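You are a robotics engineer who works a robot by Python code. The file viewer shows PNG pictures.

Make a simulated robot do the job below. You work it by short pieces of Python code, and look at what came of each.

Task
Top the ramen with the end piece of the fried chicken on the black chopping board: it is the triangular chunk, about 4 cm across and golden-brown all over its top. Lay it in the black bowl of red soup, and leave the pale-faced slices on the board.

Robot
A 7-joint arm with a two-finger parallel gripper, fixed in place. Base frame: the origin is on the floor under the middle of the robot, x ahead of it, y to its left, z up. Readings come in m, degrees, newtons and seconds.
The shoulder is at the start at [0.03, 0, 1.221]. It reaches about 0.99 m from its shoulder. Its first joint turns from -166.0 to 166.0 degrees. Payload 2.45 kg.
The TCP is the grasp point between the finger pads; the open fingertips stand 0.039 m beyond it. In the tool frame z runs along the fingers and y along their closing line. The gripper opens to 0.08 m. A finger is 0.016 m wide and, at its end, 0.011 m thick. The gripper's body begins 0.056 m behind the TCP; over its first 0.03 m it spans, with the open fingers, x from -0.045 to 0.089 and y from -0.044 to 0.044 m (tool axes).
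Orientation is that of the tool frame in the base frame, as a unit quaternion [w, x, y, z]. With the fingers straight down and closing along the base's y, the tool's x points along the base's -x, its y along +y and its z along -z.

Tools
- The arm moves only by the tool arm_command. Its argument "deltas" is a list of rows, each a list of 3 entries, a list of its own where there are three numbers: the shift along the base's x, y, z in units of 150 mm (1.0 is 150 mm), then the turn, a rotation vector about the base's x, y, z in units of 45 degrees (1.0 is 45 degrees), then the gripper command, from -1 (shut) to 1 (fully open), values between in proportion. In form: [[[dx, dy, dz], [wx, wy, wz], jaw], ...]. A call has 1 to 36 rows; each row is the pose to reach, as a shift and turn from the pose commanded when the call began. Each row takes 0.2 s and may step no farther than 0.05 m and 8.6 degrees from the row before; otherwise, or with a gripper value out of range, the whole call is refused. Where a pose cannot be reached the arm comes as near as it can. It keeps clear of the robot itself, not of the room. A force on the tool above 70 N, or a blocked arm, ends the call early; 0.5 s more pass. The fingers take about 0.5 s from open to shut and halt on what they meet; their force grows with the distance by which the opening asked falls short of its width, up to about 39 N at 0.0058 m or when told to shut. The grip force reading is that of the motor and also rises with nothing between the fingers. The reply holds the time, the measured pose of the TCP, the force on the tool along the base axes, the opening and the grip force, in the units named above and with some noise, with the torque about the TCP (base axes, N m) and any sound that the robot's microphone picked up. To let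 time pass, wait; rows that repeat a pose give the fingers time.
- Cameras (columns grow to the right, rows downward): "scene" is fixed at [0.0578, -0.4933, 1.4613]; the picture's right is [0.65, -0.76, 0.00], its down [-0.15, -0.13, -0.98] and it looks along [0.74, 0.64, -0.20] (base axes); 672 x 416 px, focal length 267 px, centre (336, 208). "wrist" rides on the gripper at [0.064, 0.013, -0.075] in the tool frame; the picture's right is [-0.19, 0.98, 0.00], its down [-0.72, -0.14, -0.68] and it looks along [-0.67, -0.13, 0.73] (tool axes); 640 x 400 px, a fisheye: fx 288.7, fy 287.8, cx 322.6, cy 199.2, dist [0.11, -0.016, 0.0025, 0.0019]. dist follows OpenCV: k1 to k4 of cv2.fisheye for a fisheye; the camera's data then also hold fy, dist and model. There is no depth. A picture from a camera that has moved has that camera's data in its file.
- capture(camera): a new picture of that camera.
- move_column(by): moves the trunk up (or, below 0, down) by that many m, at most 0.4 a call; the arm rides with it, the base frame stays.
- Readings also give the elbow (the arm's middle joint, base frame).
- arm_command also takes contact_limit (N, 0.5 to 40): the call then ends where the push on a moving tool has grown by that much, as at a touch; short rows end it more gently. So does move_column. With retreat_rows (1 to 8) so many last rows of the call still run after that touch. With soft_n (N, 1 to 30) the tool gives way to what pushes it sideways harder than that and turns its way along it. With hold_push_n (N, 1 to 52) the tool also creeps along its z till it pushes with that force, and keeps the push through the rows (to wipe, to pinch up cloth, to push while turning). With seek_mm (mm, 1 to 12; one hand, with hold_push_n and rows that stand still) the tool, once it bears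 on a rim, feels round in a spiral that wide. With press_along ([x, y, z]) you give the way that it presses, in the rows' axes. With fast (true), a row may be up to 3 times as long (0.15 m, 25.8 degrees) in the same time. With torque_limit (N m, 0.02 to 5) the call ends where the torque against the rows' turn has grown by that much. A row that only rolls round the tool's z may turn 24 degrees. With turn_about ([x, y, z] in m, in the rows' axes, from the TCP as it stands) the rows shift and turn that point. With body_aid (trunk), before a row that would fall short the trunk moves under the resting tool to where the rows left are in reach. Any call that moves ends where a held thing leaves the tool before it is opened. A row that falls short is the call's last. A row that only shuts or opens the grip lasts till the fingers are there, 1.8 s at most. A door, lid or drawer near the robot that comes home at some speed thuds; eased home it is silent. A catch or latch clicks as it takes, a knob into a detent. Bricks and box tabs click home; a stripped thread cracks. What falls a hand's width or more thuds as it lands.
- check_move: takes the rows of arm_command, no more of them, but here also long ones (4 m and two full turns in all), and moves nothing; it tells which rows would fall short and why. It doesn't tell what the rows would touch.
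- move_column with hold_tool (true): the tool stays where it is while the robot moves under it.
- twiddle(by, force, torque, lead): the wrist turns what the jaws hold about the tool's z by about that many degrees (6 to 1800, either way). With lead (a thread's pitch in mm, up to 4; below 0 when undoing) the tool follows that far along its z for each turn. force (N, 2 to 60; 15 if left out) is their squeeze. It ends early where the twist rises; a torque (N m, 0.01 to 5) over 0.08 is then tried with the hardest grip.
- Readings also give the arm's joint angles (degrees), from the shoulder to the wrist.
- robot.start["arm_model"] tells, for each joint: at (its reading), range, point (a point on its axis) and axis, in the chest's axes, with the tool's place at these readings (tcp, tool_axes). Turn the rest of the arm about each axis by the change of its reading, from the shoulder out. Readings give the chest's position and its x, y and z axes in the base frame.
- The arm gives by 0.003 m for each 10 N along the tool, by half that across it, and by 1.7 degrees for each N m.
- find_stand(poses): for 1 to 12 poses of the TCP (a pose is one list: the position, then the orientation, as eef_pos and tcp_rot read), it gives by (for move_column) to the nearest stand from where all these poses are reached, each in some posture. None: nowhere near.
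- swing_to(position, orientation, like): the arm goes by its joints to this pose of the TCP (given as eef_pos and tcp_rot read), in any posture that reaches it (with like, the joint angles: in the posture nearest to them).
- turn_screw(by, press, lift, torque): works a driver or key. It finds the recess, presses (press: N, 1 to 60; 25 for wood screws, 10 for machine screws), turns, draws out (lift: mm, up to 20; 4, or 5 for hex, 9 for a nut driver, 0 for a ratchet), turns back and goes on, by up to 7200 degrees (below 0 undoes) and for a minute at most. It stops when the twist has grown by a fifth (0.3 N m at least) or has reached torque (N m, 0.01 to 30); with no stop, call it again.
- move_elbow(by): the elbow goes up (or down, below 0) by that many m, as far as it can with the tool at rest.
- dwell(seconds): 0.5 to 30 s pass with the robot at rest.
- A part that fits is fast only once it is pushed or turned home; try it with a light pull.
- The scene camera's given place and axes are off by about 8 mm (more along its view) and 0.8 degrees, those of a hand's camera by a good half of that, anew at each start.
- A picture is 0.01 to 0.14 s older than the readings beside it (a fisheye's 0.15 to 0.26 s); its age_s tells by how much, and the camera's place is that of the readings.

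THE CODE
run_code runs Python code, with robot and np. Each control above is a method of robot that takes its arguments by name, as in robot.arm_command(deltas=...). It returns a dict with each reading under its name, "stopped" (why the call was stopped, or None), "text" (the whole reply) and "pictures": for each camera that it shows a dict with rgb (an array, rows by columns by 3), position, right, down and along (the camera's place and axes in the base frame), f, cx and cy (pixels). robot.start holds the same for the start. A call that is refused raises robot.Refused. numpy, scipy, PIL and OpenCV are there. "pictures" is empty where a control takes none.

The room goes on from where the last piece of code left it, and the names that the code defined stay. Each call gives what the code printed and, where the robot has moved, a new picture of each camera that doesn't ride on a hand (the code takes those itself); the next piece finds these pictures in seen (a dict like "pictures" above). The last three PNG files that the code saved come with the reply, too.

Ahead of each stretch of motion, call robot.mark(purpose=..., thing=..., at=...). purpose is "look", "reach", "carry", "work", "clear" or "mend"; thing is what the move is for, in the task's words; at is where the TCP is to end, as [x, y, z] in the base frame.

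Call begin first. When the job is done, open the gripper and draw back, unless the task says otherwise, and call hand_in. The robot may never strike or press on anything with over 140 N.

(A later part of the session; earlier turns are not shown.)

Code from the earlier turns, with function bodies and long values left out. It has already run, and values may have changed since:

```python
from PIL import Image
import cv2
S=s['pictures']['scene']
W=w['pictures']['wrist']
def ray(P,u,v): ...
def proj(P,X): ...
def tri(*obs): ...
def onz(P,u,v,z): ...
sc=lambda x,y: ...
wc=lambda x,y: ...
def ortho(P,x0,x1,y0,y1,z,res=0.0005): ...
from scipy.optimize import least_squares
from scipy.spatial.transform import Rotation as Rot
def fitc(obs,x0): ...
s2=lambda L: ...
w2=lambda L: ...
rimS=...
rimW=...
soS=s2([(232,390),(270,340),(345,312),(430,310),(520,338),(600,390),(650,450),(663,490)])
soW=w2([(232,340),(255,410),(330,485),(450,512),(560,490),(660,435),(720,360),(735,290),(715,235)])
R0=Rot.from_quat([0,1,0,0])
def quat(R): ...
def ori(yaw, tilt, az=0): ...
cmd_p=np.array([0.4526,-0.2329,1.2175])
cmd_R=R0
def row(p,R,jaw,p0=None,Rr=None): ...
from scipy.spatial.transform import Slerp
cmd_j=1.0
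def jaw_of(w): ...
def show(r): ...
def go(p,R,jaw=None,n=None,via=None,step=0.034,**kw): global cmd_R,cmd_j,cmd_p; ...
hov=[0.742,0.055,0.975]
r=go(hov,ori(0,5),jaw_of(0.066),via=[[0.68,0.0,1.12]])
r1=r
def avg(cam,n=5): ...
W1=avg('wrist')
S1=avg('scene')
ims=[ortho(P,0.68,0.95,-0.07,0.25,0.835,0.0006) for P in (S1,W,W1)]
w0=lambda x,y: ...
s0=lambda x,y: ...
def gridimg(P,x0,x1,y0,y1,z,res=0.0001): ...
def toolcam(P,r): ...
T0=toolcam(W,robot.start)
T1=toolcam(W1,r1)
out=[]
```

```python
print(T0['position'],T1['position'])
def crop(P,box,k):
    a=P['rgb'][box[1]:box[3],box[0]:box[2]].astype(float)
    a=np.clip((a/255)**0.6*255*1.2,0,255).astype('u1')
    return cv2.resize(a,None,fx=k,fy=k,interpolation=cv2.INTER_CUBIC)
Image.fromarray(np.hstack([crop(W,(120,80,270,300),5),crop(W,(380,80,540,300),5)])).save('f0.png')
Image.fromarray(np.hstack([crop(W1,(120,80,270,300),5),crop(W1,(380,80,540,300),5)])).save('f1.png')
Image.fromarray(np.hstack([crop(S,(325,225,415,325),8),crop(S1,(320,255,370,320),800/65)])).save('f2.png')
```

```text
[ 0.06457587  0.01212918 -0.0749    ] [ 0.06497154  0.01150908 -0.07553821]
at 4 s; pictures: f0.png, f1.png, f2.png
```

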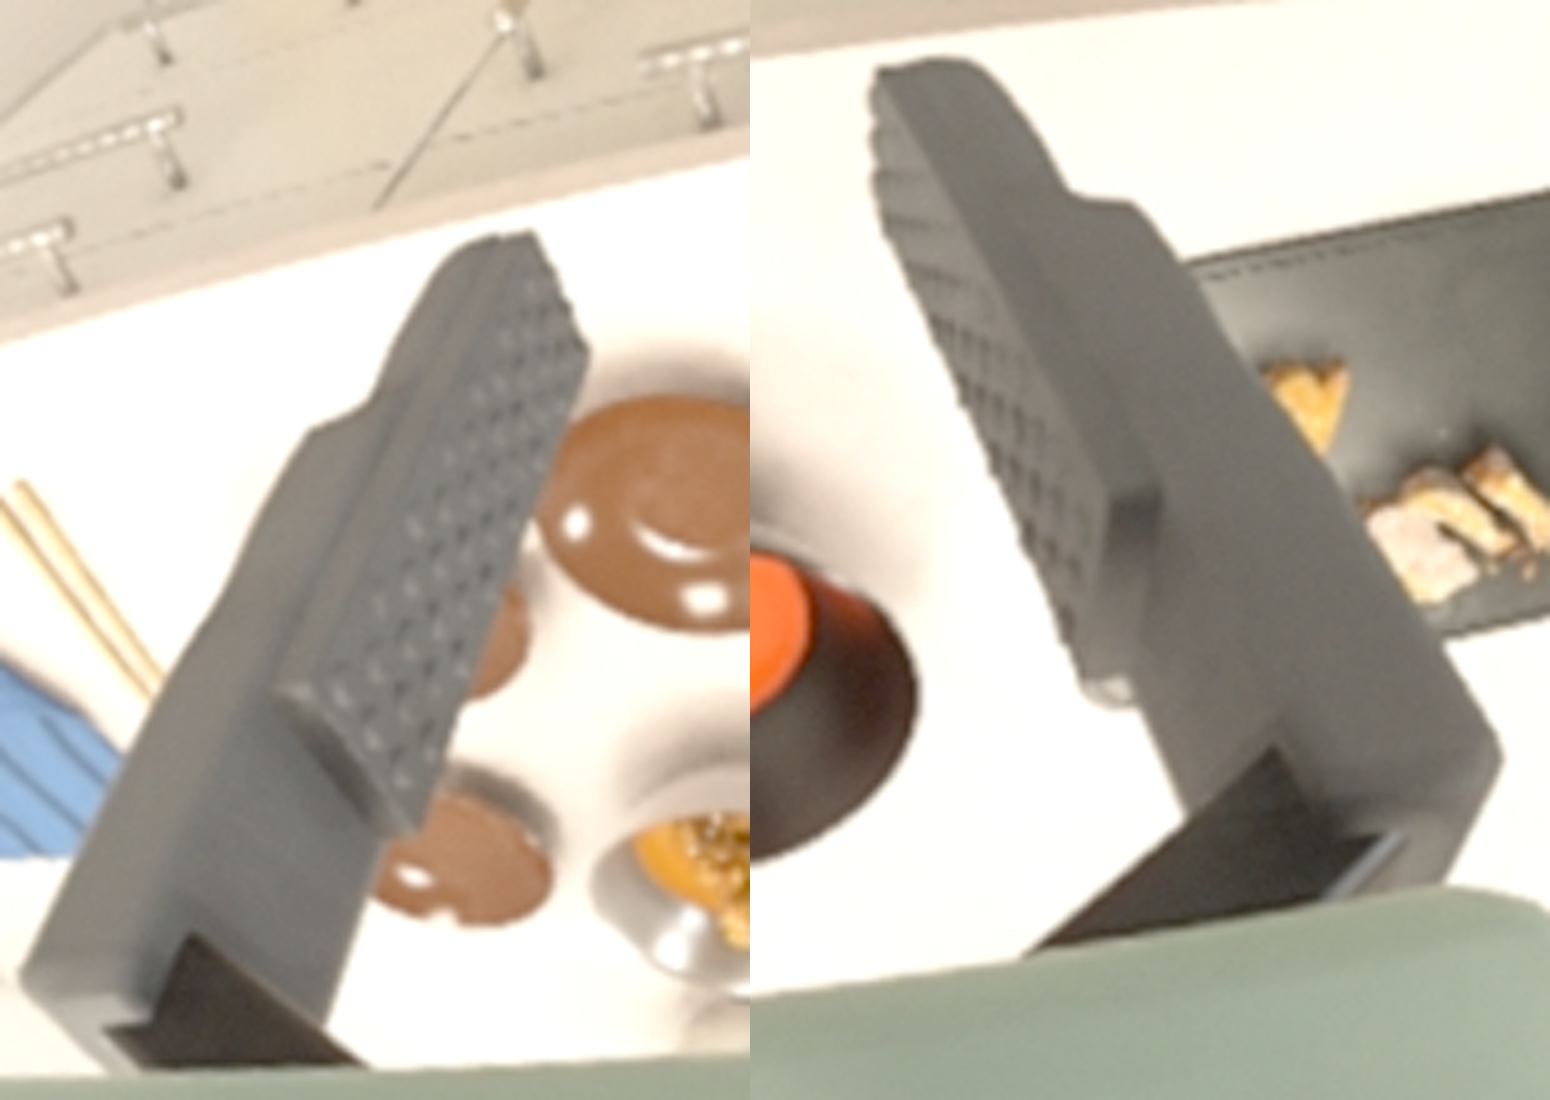

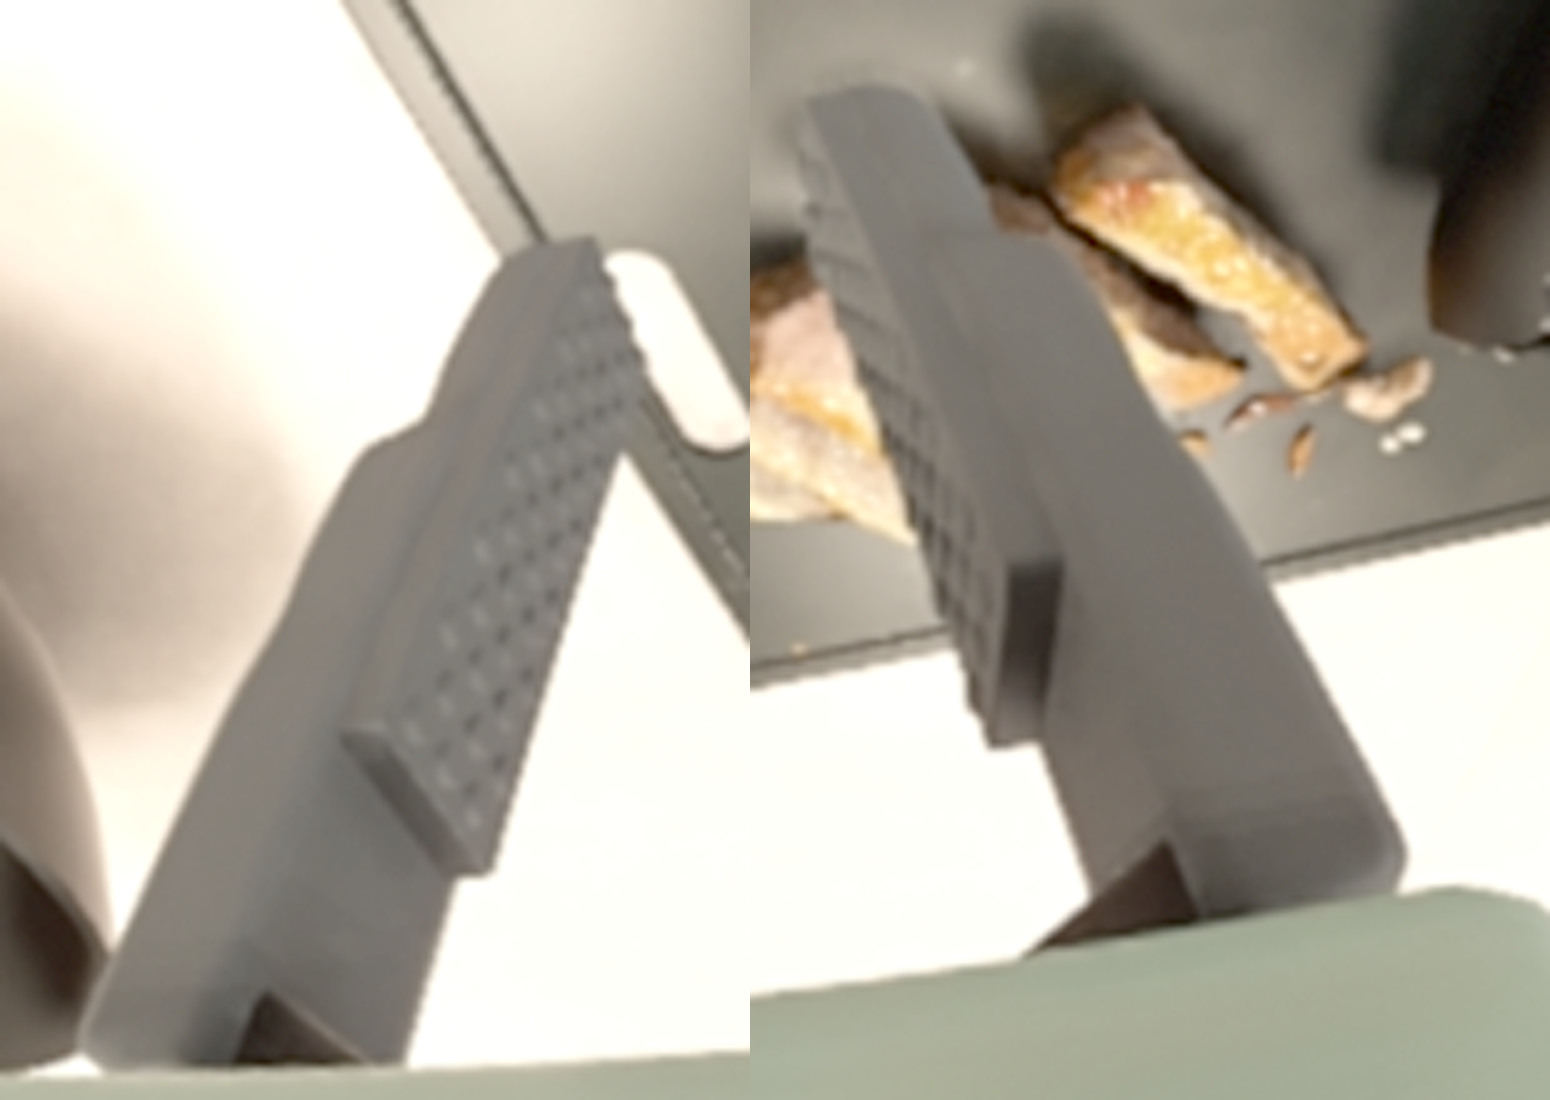

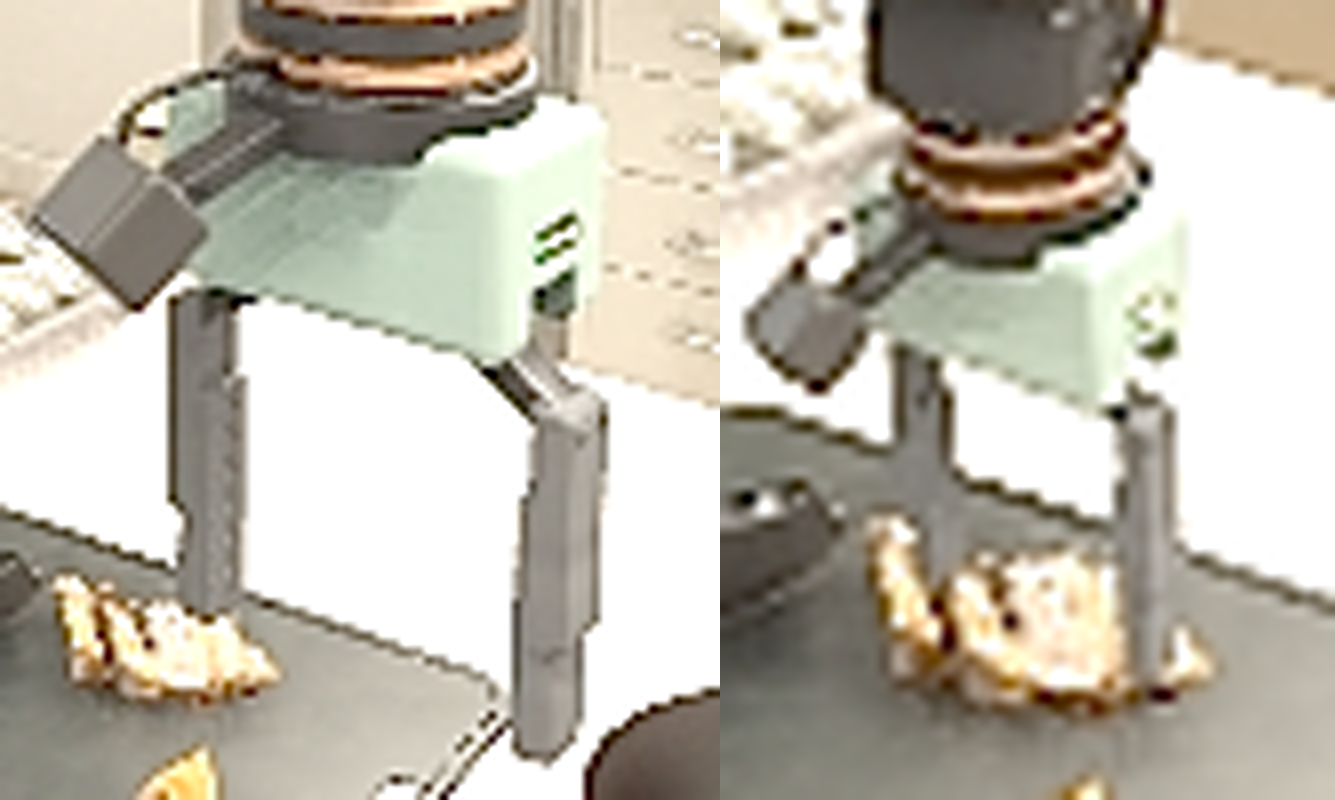

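```python
L=lambda x,y:(120+x/5-.5,80+y/5-.5); Rr_=lambda x,y:(380+(x-750)/5-.5,80+y/5-.5)
obs=[(0,-1,1,'t',L(534,232)),(0,-1,-1,'t',L(591,350)),(0,-1,1,'r',L(312,683)),(0,-1,-1,'r',L(420,832)),
(0,1,1,'t',Rr_(877,69)),(0,1,-1,'t',Rr_(871,185)),(0,1,1,'r',Rr_(1108,500)),(0,1,-1,'r',Rr_(1083,682)),
(1,-1,1,'t',L(594,238)),(1,-1,-1,'t',L(648,362)),(1,-1,1,'r',L(385,722)),(1,-1,-1,'r',L(494,873)),
(1,1,1,'t',Rr_(806,100)),(1,1,1,'r',Rr_(1008,562)),(1,1,-1,'r',Rr_(990,748))]
Tn=dict(T0);Tn['position']=np.array([0.0644,0.0125,-0.075])
def adj(T,p):
    A=dict(T);A['position']=T['position']+p[:3];R=Rot.from_rotvec(p[3:6])
    for k in('right','down','along'):A[k]=R.apply(T[k])
    return A
def res(p):
    A=adj(Tn,p);r=[]
    for i,sy,sx,k,uv in obs:
        wd=(0.0798,0.066)[i]+p[9];z=(0.039 if k=='t' else p[6])+(p[7] if i else 0)
        r+=list((proj(A,[sx*p[8],sy*wd/2,z])-uv)/0.7)
    return np.r_[r,p[:3]/0.003,p[3:6]/np.radians(0.4),(p[8]-0.008)/0.001,p[9]/0.001]
f=least_squares(res,[0,0,0,0,0,0,-0.015,0,0.008,0]);pc=f.x
print(pc[:3].round(4),np.degrees(pc[3:6]).round(2),pc[6:].round(4),f.fun.round(1))
def fixcam(P,R):
    A=dict(P);A['position']=P['position']+R.apply(pc[:3]);Q=Rot.from_rotvec(R.apply(pc[3:6]))
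    for k in('right','down','along'):A[k]=Q.apply(P[k])
    return A
Wc=fixcam(W,R0);W1c=fixcam(W1,ori(0,5))
print('crumb2',tri((Wc,*w0(470,459)),(W1c,*wc(846,187))))
print('crumb3',tri((Wc,*w0(576,626)),(W1c,*wc(981,340))))
print('crumb4',tri((Wc,*w0(621,617)),(W1c,*wc(1020,336))))
print('apex',tri((Wc,*w0(330,487)),(W1c,*wc(675,217))))
print('lv',tri((Wc,*w0(355,378)),(W1c,*wc(668,90))))
print('rim',fitc([(S,rimS),(Wc,rimW)],[0.8,-0.23,0.92,0.1]))
print('soup',fitc([(S,soS),(Wc,soW)],[0.8,-0.23,0.88,0.06]))
```

```text
[-0.0042  0.0024 -0.0019] [-0.03 -0.51 -0.14] [-0.0192 -0.0042  0.0071  0.0003] [ 0.9 -1.8  0.4  0.1  0.2  2.2 -0.8 -0.8 -1.1 -1.4  2.   6.7  0.2 -0.9
 -0.1 -2.3  0.3 -1.4  0.4  0.1  0.2  2.  -1.  -0.7 -0.8 -1.4 -0.2  1.4
  0.  -1.5 -1.4  0.8 -0.6 -0.1 -1.3 -0.4 -0.9  0.3]
crumb2 (array([0.7866, 0.1258, 0.8535]), [0.0009, 0.0009])
crumb3 (array([0.8809, 0.2005, 0.8539]), [0.0013, 0.0013])
crumb4 (array([0.8833, 0.2242, 0.8518]), [0.0006, 0.0006])
apex (array([0.7788, 0.0612, 0.868 ]), [0.0003, 0.0003])
lv (array([0.7372, 0.0657, 0.8614]), [0.0012, 0.0012])
rim (array([ 0.8399, -0.2209,  0.911 ,  0.1033]), np.float64(0.0017))
soup (array([ 0.8373, -0.2217,  0.8561,  0.0673]), np.float64(0.0028))
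at 4 s; pictures: none, as the robot has not moved
```

```python
def cr(P,box,k,g=0.8):
    a=P['rgb'][box[1]:box[3],box[0]:box[2]].astype(float)
    a=np.clip((a/255)**g*255,0,255).astype('u1')
    return cv2.resize(a,None,fx=k,fy=k,interpolation=cv2.INTER_CUBIC)
Image.fromarray(cr(W1,(0,140,160,320),6)).save('a.png')
Image.fromarray(cr(W1,(400,0,640,300),4)).save('b.png')
Image.fromarray(cr(W,(460,30,640,280),5)).save('c.png')
```

```text
at 4 s; pictures: a.png, b.png, c.png
```

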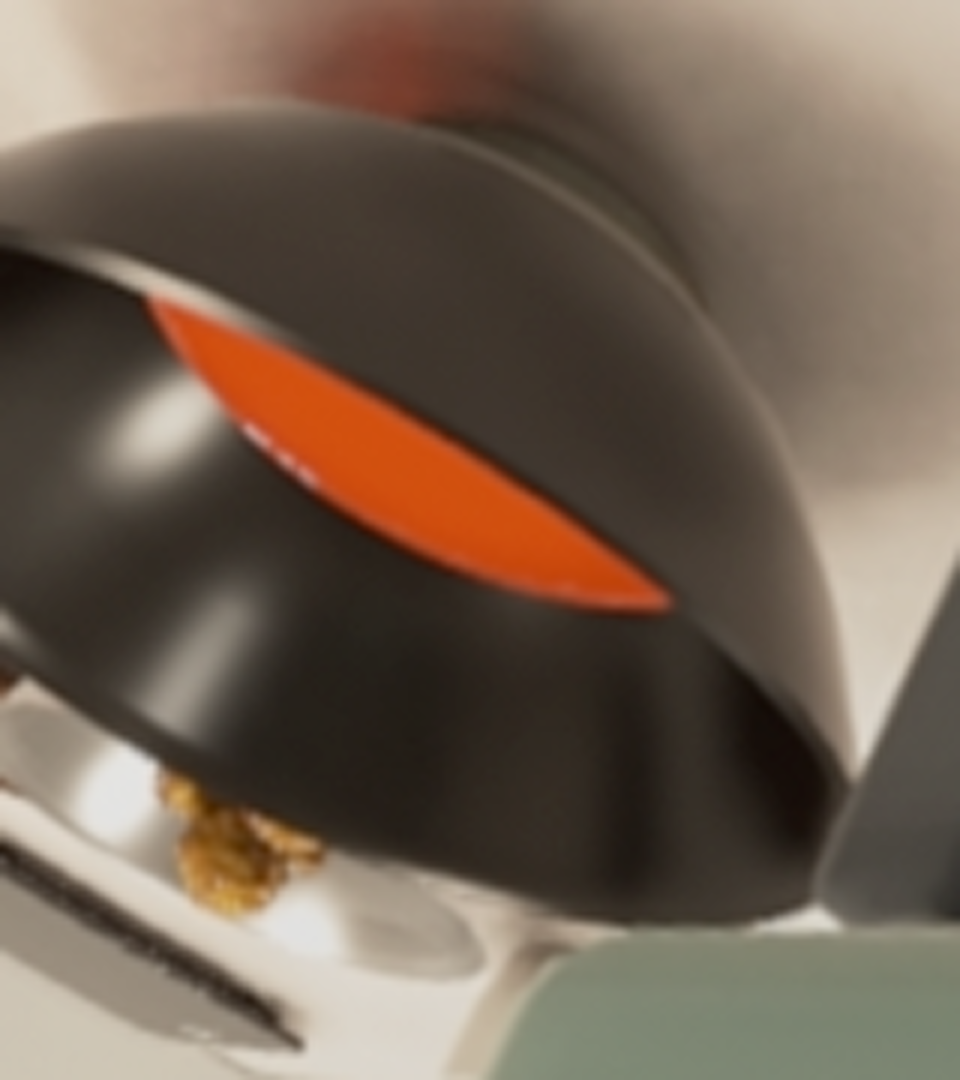

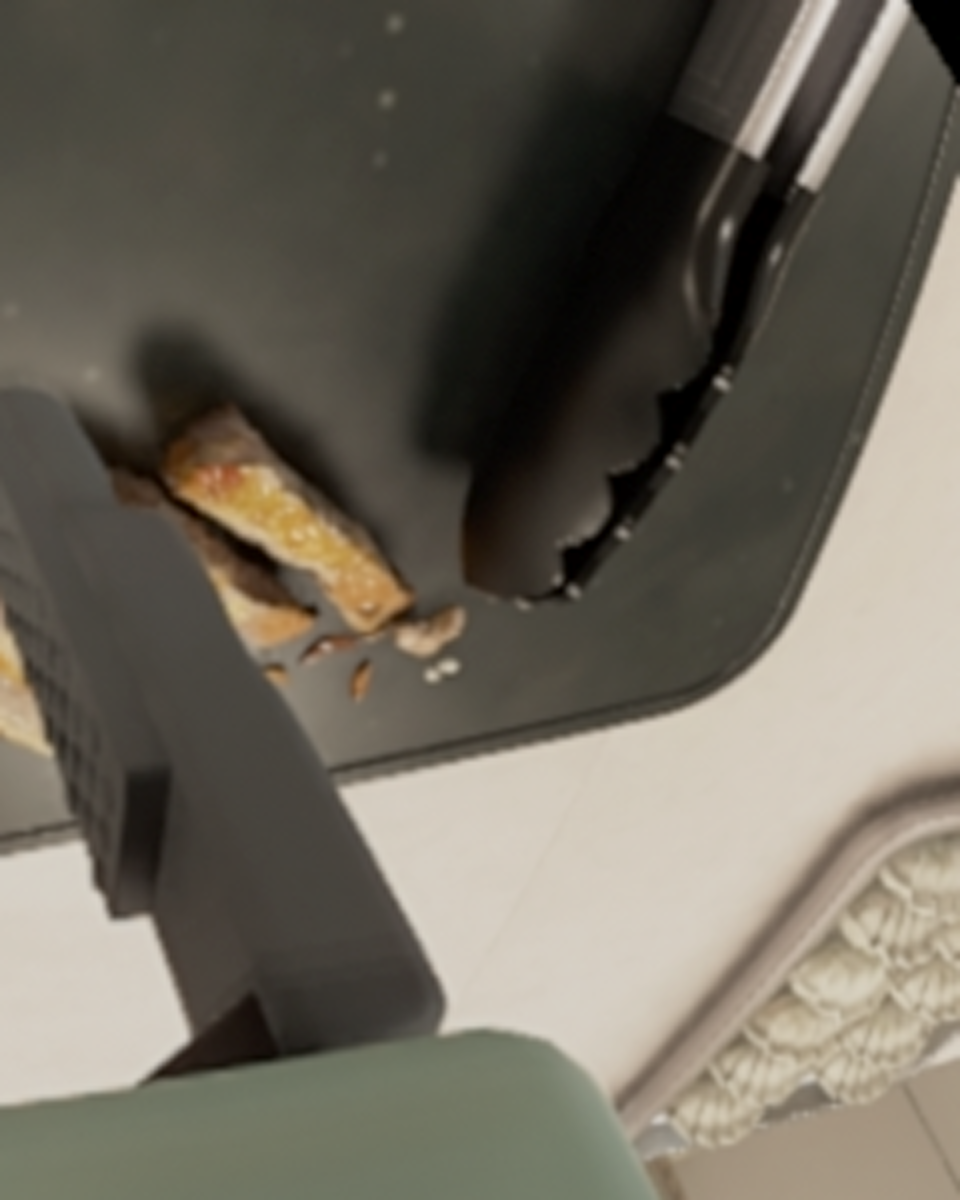

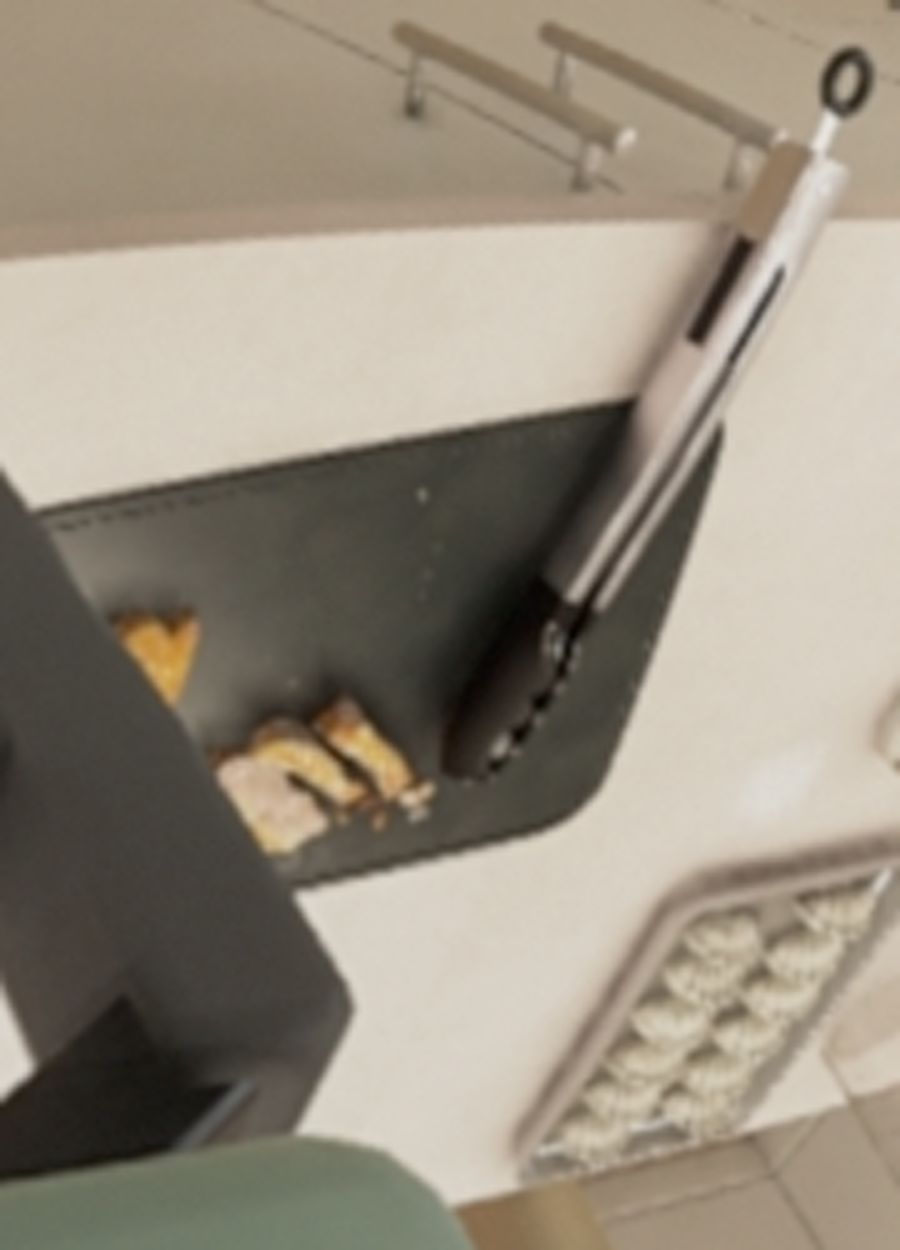

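```python
Image.fromarray(cr(S,(240,245,410,355),8)).save('d.png')
Image.fromarray(cr(S1,(310,260,400,350),12)).save('e.png')
```

```text
at 4 s; pictures: d.png, e.png
```

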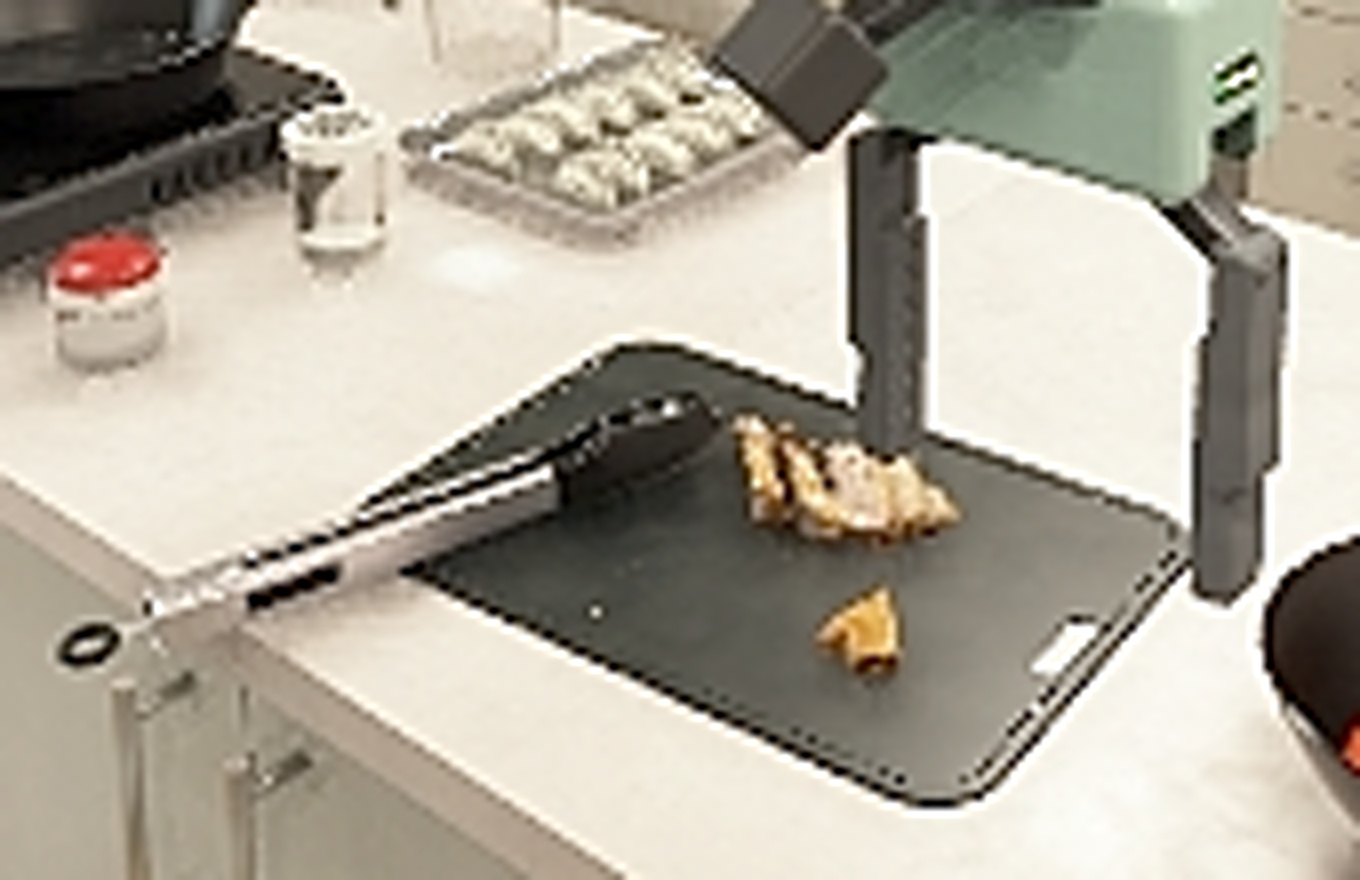

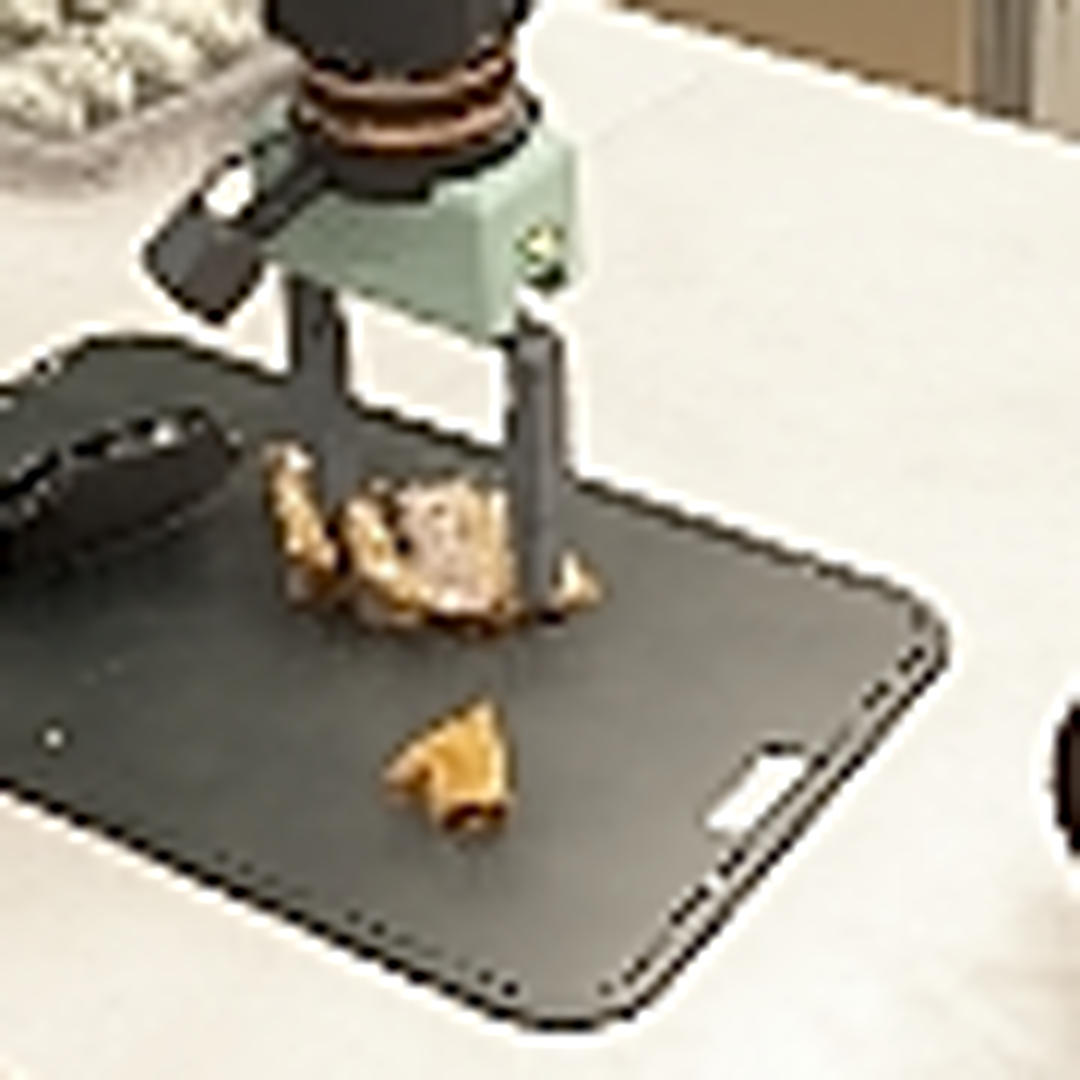

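```python
A_=lambda x,y:(x/6-.5,140+y/6-.5);B_=lambda x,y:(400+x/4-.5,y/4-.5);C_=lambda x,y:(460+x/5-.5,30+y/5-.5)
D_=lambda x,y:(240+x/8-.5,245+y/8-.5);E_=lambda x,y:(310+x/12-.5,260+y/12-.5)
views={'S':(S,None),'W':(W,R0),'W1':(W1,ori(0,5))}
pts={ # name: (on board?, obs)
'c0':(1,{'S':D_(596,610),'W':C_(422,494)}),
'c1':(1,{'W':C_(437,547),'W1':B_(394,22)}),
'c2':(1,{'W':C_(428,575),'W1':B_(386,98)}),
'c3':(1,{'W':C_(423,597),'W1':B_(379,158)}),
'c4':(1,{'W':C_(292,682),'W1':B_(92,374)}),
'c5':(0,{'W':C_(379,822),'W1':B_(361,680)}),
'c6':(0,{'W':C_(417,814),'W1':B_(441,670)}),
'tong':(0,{'W':C_(570,600),'W1':B_(750,153),'S':D_(553,468)}),
'tong2':(0,{'W':C_(600,610),'W1':B_(810,189)}),
'ring':(0,{'W':C_(847,81),'S':D_(88,645)}),
'h1':(0,{'W':C_(625,138),'S':D_(237,765)}),
'slot':(0,{'S':E_(765,795),'W1':wc(512,300)}),
'apex':(0,{'W':w0(330,487),'W1':wc(675,217),'S':s0(568,540)}),
'B':(0,{'W':w0(355,378),'W1':wc(668,94),'S':s0(452,622)}),
'D':(0,{'S':s0(592,655),'W1':wc(555,147)}),
}
rim={'S':rimS,'W':rimW,'W1':[A_(*q) for q in [(0,232),(150,283),(330,362),(520,478),(680,598),(800,712),(850,800),(800,912),(680,925),(520,900),(340,848),(170,768),(20,675)]]}
soup={'S':soS,'W':soW,'W1':[A_(*q) for q in [(148,300),(200,380),(300,480),(420,555),(540,598),(660,610)]]}
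fobs=[o for i,o in enumerate(obs) if i!=5]
extra=[]
def cams(p):
    out={}
    for k,(P,R) in views.items():
        A=dict(P)
        if R is None: A['position']=P['position']+p[10:13];Q=Rot.from_rotvec(p[13:16])
        else: A['position']=P['position']+R.apply(p[:3]);Q=Rot.from_rotvec(R.apply(p[3:6]))
        for kk in('right','down','along'):A[kk]=Q.apply(P[kk])
        out[k]=A
    return out
def bundle():
    names=list(pts)
    def res(p):
        r=[];A=adj(Tn,p)
        for i,sy,sx,k,uv in fobs:
            wd=(0.0798,0.066)[i]+p[9];z=(0.039 if k=='t' else p[6])+(p[7] if i else 0)
            r+=list((proj(A,[sx*p[8],sy*wd/2,z])-uv)/1.0)
        C=cams(p)
        # scene view of right fingertip
        r+=list((proj(C['S'],np.array([0.4526,-0.2329-0.045,1.2175-0.039]))-D_(1227,590))/1.0)
        r+=list((proj(C['S'],np.array([0.741,0.0545,0.9753])+ori(0,5).apply([0,-0.038,0.039+p[7]]))-E_(538,612))/1.0)
        for j,nm in enumerate(names):
            X=p[25+3*j:28+3*j];b,o=pts[nm]
            for k,uv in o.items(): r+=list((proj(C[k],X)-uv)/(0.6 if len(nm)==2 else 1.0))
            if b:r.append((X[2]-p[24])/0.0007)
        for cc,D in((p[16:20],rim),(p[20:24],soup)):
            for k,LL in D.items():
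                for u,v in LL:
                    o,d=ray(C[k],u,v);X=o+d*(cc[2]-o[2])/d[2];r.append((np.hypot(X[0]-cc[0],X[1]-cc[1])-cc[3])/0.003)
        r+=list((p[16:18]-p[20:22])/0.001)
        return np.r_[r,p[:3]/0.003,p[3:6]/np.radians(0.4),(p[8]-0.008)/0.001,p[9]/0.001,p[10:13]/0.007,p[13:16]/np.radians(0.7)]
    x0=np.r_[pc,np.zeros(6),0.82,-0.226,0.92,0.1,0.82,-0.226,0.87,0.065,0.845]
    for nm in names: x0=np.r_[x0,tri(*[(views[k][0],*uv) for k,uv in pts[nm][1].items()])[0]]
    f=least_squares(res,x0,loss='soft_l1',x_scale=0.01);p=f.x
    sd=np.sqrt(np.diag(np.linalg.inv(f.jac.T@f.jac)))
    print('wrist',p[:3].round(4),np.degrees(p[3:6]).round(2),p[6:10].round(4),'scene',p[10:13].round(4),np.degrees(p[13:16]).round(2))
    print('rim',p[16:20].round(4),'soup',p[20:24].round(4),'board',p[24].round(4),sd[24].round(4),'rms',f.fun.std().round(2),np.abs(f.fun).max().round(1))
    for j,nm in enumerate(names):print(nm,p[25+3*j:28+3*j].round(4),sd[25+3*j:28+3*j].round(4))
    return p
pb=bundle();CC=cams(pb)
```

```text
wrist [-0.0037  0.0024 -0.0019] [ 0.07 -0.44 -0.31] [-0.0188 -0.004   0.0074  0.0007] scene [ 0.0103  0.0196 -0.002 ] [ 0.15  0.07 -0.7 ]
rim [ 0.8114 -0.2214  0.9359  0.0974] soup [ 0.8114 -0.2215  0.8828  0.0633] board 0.8524 0.0029 rms 0.5 2.8
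c0 [0.6961 0.1638 0.8524] [0.0023 0.0025 0.003 ]
c1 [0.7232 0.179  0.8524] [0.0013 0.0015 0.0029]
c2 [0.7365 0.179  0.8524] [0.0014 0.0015 0.0029]
c3 [0.7474 0.1791 0.8525] [0.0015 0.0015 0.003 ]
c4 [0.7853 0.1263 0.8524] [0.0018 0.0009 0.0029]
c5 [0.878  0.2001 0.8533] [0.0084 0.0055 0.0081]
c6 [0.8818 0.2252 0.85  ] [0.0118 0.009  0.0113]
tong [0.7371 0.2362 0.8791] [0.0024 0.005  0.0052]
tong2 [0.7428 0.2516 0.8805] [0.003  0.0068 0.0063]
ring [0.5283 0.3237 0.8522] [0.0048 0.0144 0.0118]
h1 [0.5794 0.2891 0.778 ] [0.0046 0.0103 0.0105]
slot [ 0.816  -0.0161  0.848 ] [0.0031 0.0018 0.0042]
apex [0.7787 0.0611 0.867 ] [0.0024 0.0007 0.0039]
B [0.7369 0.0659 0.8604] [0.0016 0.0007 0.0035]
D [0.7452 0.0269 0.8656] [0.0021 0.0011 0.0045]
at 4 s; pictures: none, as the robot has not moved
```

```python
Rg=ori(-3,5)
robot.mark(purpose="reach",thing="end piece of the fried chicken",at=[0.745,0.046,0.885])
r2=go([0.745,0.0465,0.912],Rg,jaw_of(0.055),n=5)
W2=avg('wrist')
Image.fromarray(W2['rgb']).resize((1280,800),Image.LANCZOS).save('w.png')
Image.fromarray(cr(W2,(230,60,430,200),6)).save('a.png')
```

```text
time: 6.3
eef_pos: [0.7456, 0.046, 0.9109]
tcp_rot: [0.044, 0.026, 0.999, 0.002]
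wrist_force: [0.1, 0.7, 0.0]
ft_torque: [-0.01, 0.0, -0.01]
width: 0.0543
finger_force: 0.1
joint angles: [0.7, 68.9, 8.8, 62.9, -11.9, 44.0, 13.3]
elbow: [0.4198, -0.0008, 1.3327]
joints allow a turn about the tool's z of: [190.0, -210.0]
trunk travel left (down, up): [-0.25, 0.29]
chest position: [0.0005, 0.0003, 1.2213]
chest axes: [[1.0, 0.0, -0.0004], [0.0, 1.0, 0.0], [0.0004, 0.0, 1.0]]
at 6 s; pictures: scene, w.png, a.png
```

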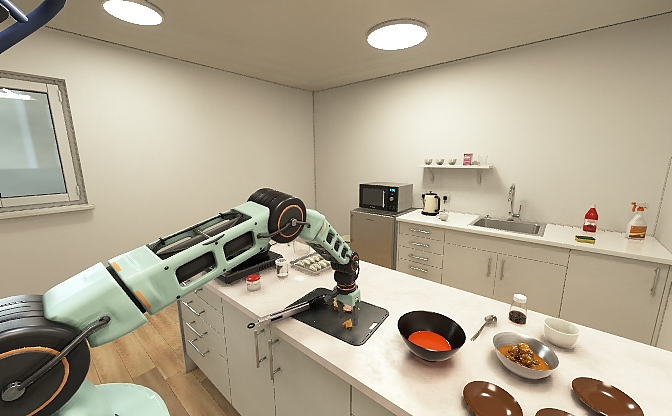

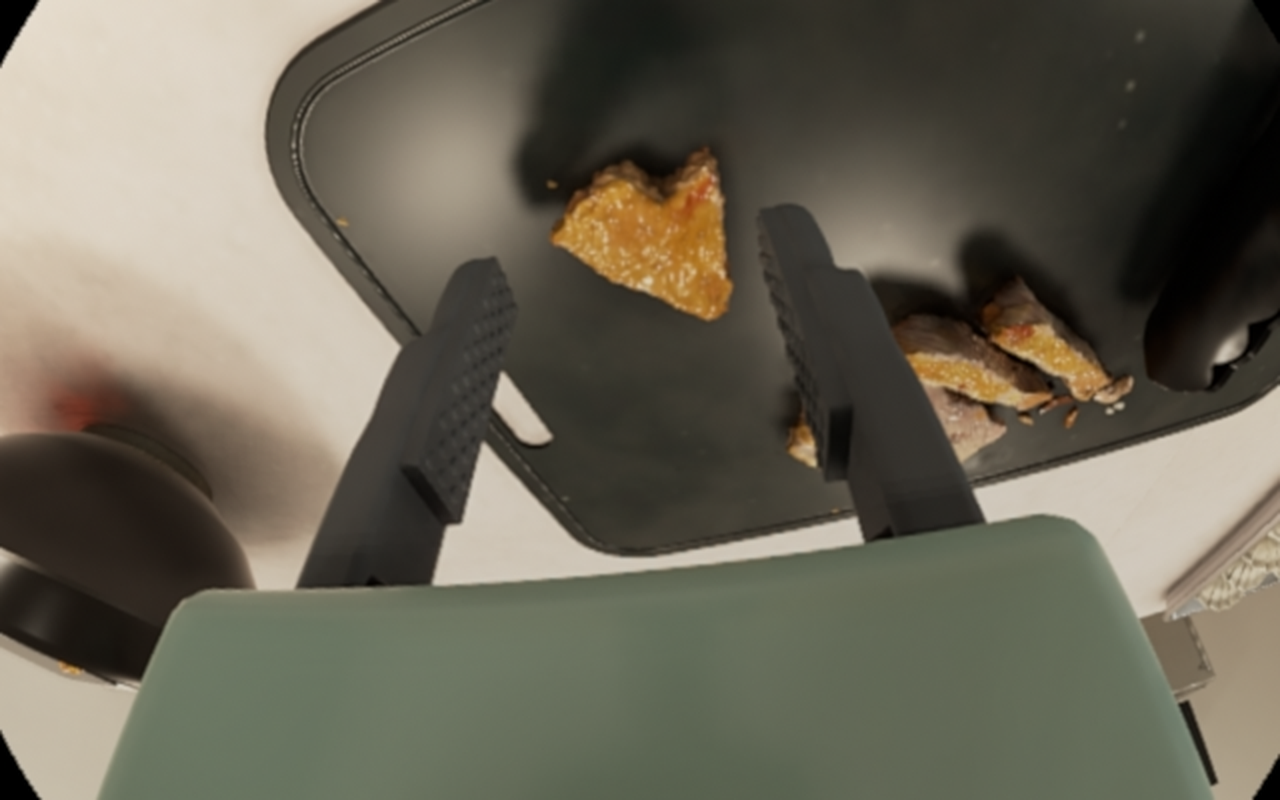

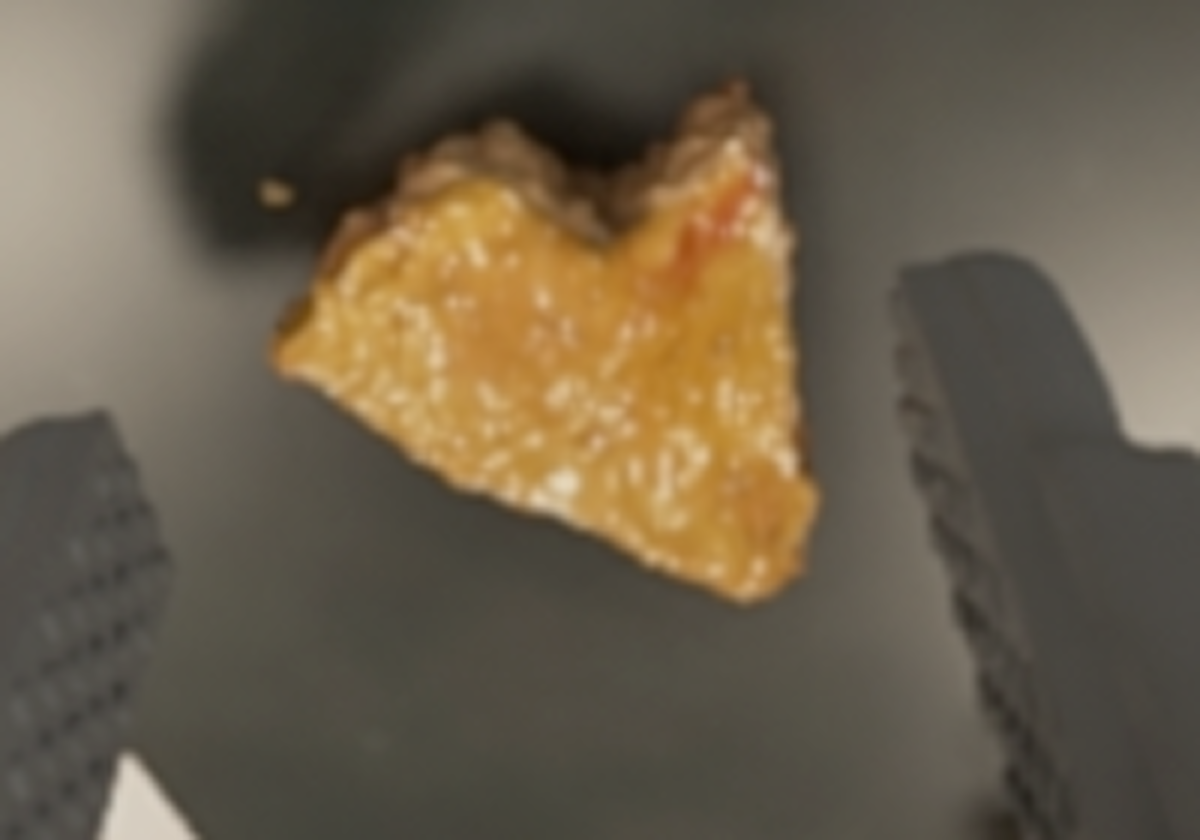

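```python
F_=lambda x,y:(230+x/6-.5,60+y/6-.5); G_=lambda x,y:(260+x/10-.5,30+y/10-.5)
def blob(P,uv,rad=4):
    g=P['rgb'].astype(float).sum(2);u,v=int(round(uv[0])),int(round(uv[1]))
    a=g[v-rad:v+rad+1,u-rad:u+rad+1];a=a-np.median(a);a=np.clip(a-0.4*a.max(),0,None)
    yy,xx=np.mgrid[-rad:rad+1,-rad:rad+1];return (u+(a*xx).sum()/a.sum(),v+(a*yy).sum()/a.sum())
views['W2']=(W2,Rg)
pts['c1'][1]['W2']=blob(W2,wc(1140,36));pts['c2'][1]['W2']=blob(W2,wc(1130,86));pts['c3'][1]['W2']=blob(W2,wc(1121,124))
pts['c4'][1]['W2']=blob(W2,wc(935,262));pts['c5'][1]['W2']=wc(1071,418);pts['c6'][1]['W2']=wc(1114,408)
pts['c7']=(1,{'W1':G_(175,257),'W2':F_(275,193)})
pts['c8']=(0,{'W1':blob(W1,wc(395,133)),'W2':blob(W2,wc(343,222))})
pts['c9']=(1,{'W1':blob(W1,wc(779,419),3),'W2':blob(W2,wc(836,511),3)})
pts['apex'][1]['W1']=G_(745,797);pts['apex'][1]['W2']=F_(748,603)
pts['B'][1]['W1']=G_(737,135);pts['B'][1]['W2']=F_(737,82)
pts['D'][1]['W1']=G_(160,437);pts['D'][1]['W2']=F_(273,358)
pts['notch']=(0,{'W1':G_(572,318),'W2':F_(605,247)})
pts['red']=(0,{'W1':G_(725,275),'W2':F_(733,208)})
pb=bundle();CC=cams(pb)
im=gridimg(CC['W2'],0.71,0.80,0.0,0.09,0.864)
Image.fromarray(im).save('o.png')
# fingertip corners in tool frame
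A=adj(Tn,pb)
for uv in (F_(105,410),F_(900,268)):
    o,d=ray(A,*uv);print((o+d*(pb[8]-o[0])/d[0]).round(4))
print(W2['position'],Rg.inv().apply(W2['position']-np.array(r2['eef_pos'])))
```

```text
wrist [-0.0037  0.0022 -0.0003] [ 0.14 -0.82 -0.44] [-0.018  -0.004   0.0074  0.0002] scene [ 0.0094  0.02   -0.0029] [ 0.09 -0.12 -0.7 ]
rim [ 0.8145 -0.2211  0.9358  0.0979] soup [ 0.8145 -0.2211  0.8827  0.0636] board 0.8547 0.0017 rms 0.93 6.4
c0 [0.6964 0.1617 0.8547] [0.002  0.0021 0.0018]
c1 [0.725  0.1766 0.8546] [0.0012 0.001  0.0018]
c2 [0.7379 0.1767 0.8547] [0.0012 0.001  0.0018]
c3 [0.7485 0.1767 0.8547] [0.0012 0.001  0.0018]
c4 [0.7852 0.1251 0.8549] [0.0013 0.0006 0.0018]
c5 [0.8764 0.1982 0.8556] [0.0032 0.0021 0.0026]
c6 [0.8793 0.2222 0.8533] [0.0035 0.0026 0.0028]
tong [0.7366 0.2326 0.8812] [0.0024 0.0051 0.0052]
tong2 [0.7421 0.2475 0.8828] [0.003  0.007  0.0065]
ring [0.5302 0.3238 0.8508] [0.005  0.0149 0.0122]
h1 [0.582  0.2897 0.7764] [0.0048 0.0108 0.0109]
slot [ 0.817  -0.0159  0.8484] [0.0032 0.0018 0.0043]
apex [0.7784 0.0599 0.87  ] [0.0022 0.0007 0.0028]
B [0.7355 0.0669 0.8625] [0.0019 0.0008 0.0041]
D [0.7469 0.0284 0.8665] [0.0022 0.0013 0.0038]
c7 [0.7391 0.0303 0.8548] [0.0011 0.0007 0.0018]
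c8 [ 0.7358 -0.031   0.8471] [0.0016 0.0023 0.0037]
c9 [0.9168 0.0975 0.8548] [0.0023 0.0008 0.0018]
notch [0.7417 0.0556 0.8714] [0.0028 0.0008 0.0053]
red [0.7398 0.065  0.8733] [0.0028 0.0006 0.0055]
[ 0.0074 -0.0281  0.0314]
[0.0074 0.0277 0.0318]
[0.6769 0.0626 0.9803] [ 0.06317324  0.01331201 -0.07512351]
at 6 s; pictures: o.png
```

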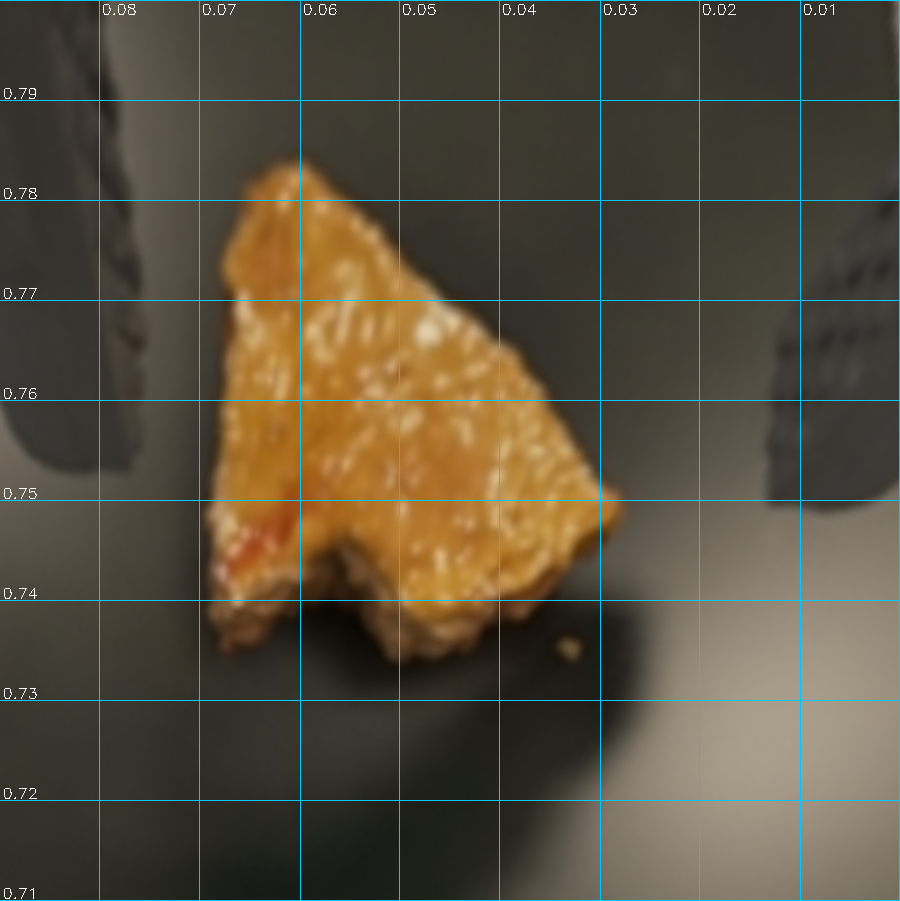

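```python
robot.mark(purpose="reach",thing="end piece of the fried chicken",at=[0.7455,0.0485,0.8875])
r3=go([0.7455,0.0485,0.888],Rg,n=5,contact_limit=4)
W3=avg('wrist',3)
Image.fromarray(cr(W3,(200,70,440,250),5)).save('a.png')
```

```text
time: 8.0
eef_pos: [0.745, 0.0478, 0.8872]
tcp_rot: [0.044, 0.025, 0.999, 0.003]
wrist_force: [-0.4, 0.2, 0.4]
ft_torque: [0.03, -0.01, 0.03]
width: 0.0549
finger_force: 0.0
joint angles: [0.3, 71.3, 8.5, 61.7, -11.9, 42.7, 13.5]
elbow: [0.4287, 0.0045, 1.314]
joints allow a turn about the tool's z of: [190.0, -210.0]
trunk travel left (down, up): [-0.25, 0.29]
chest position: [0.0004, 0.0003, 1.2213]
chest axes: [[1.0, 0.0, -0.0003], [0.0, 1.0, 0.0], [0.0003, 0.0, 1.0]]
at 8 s; pictures: scene, a.png
```

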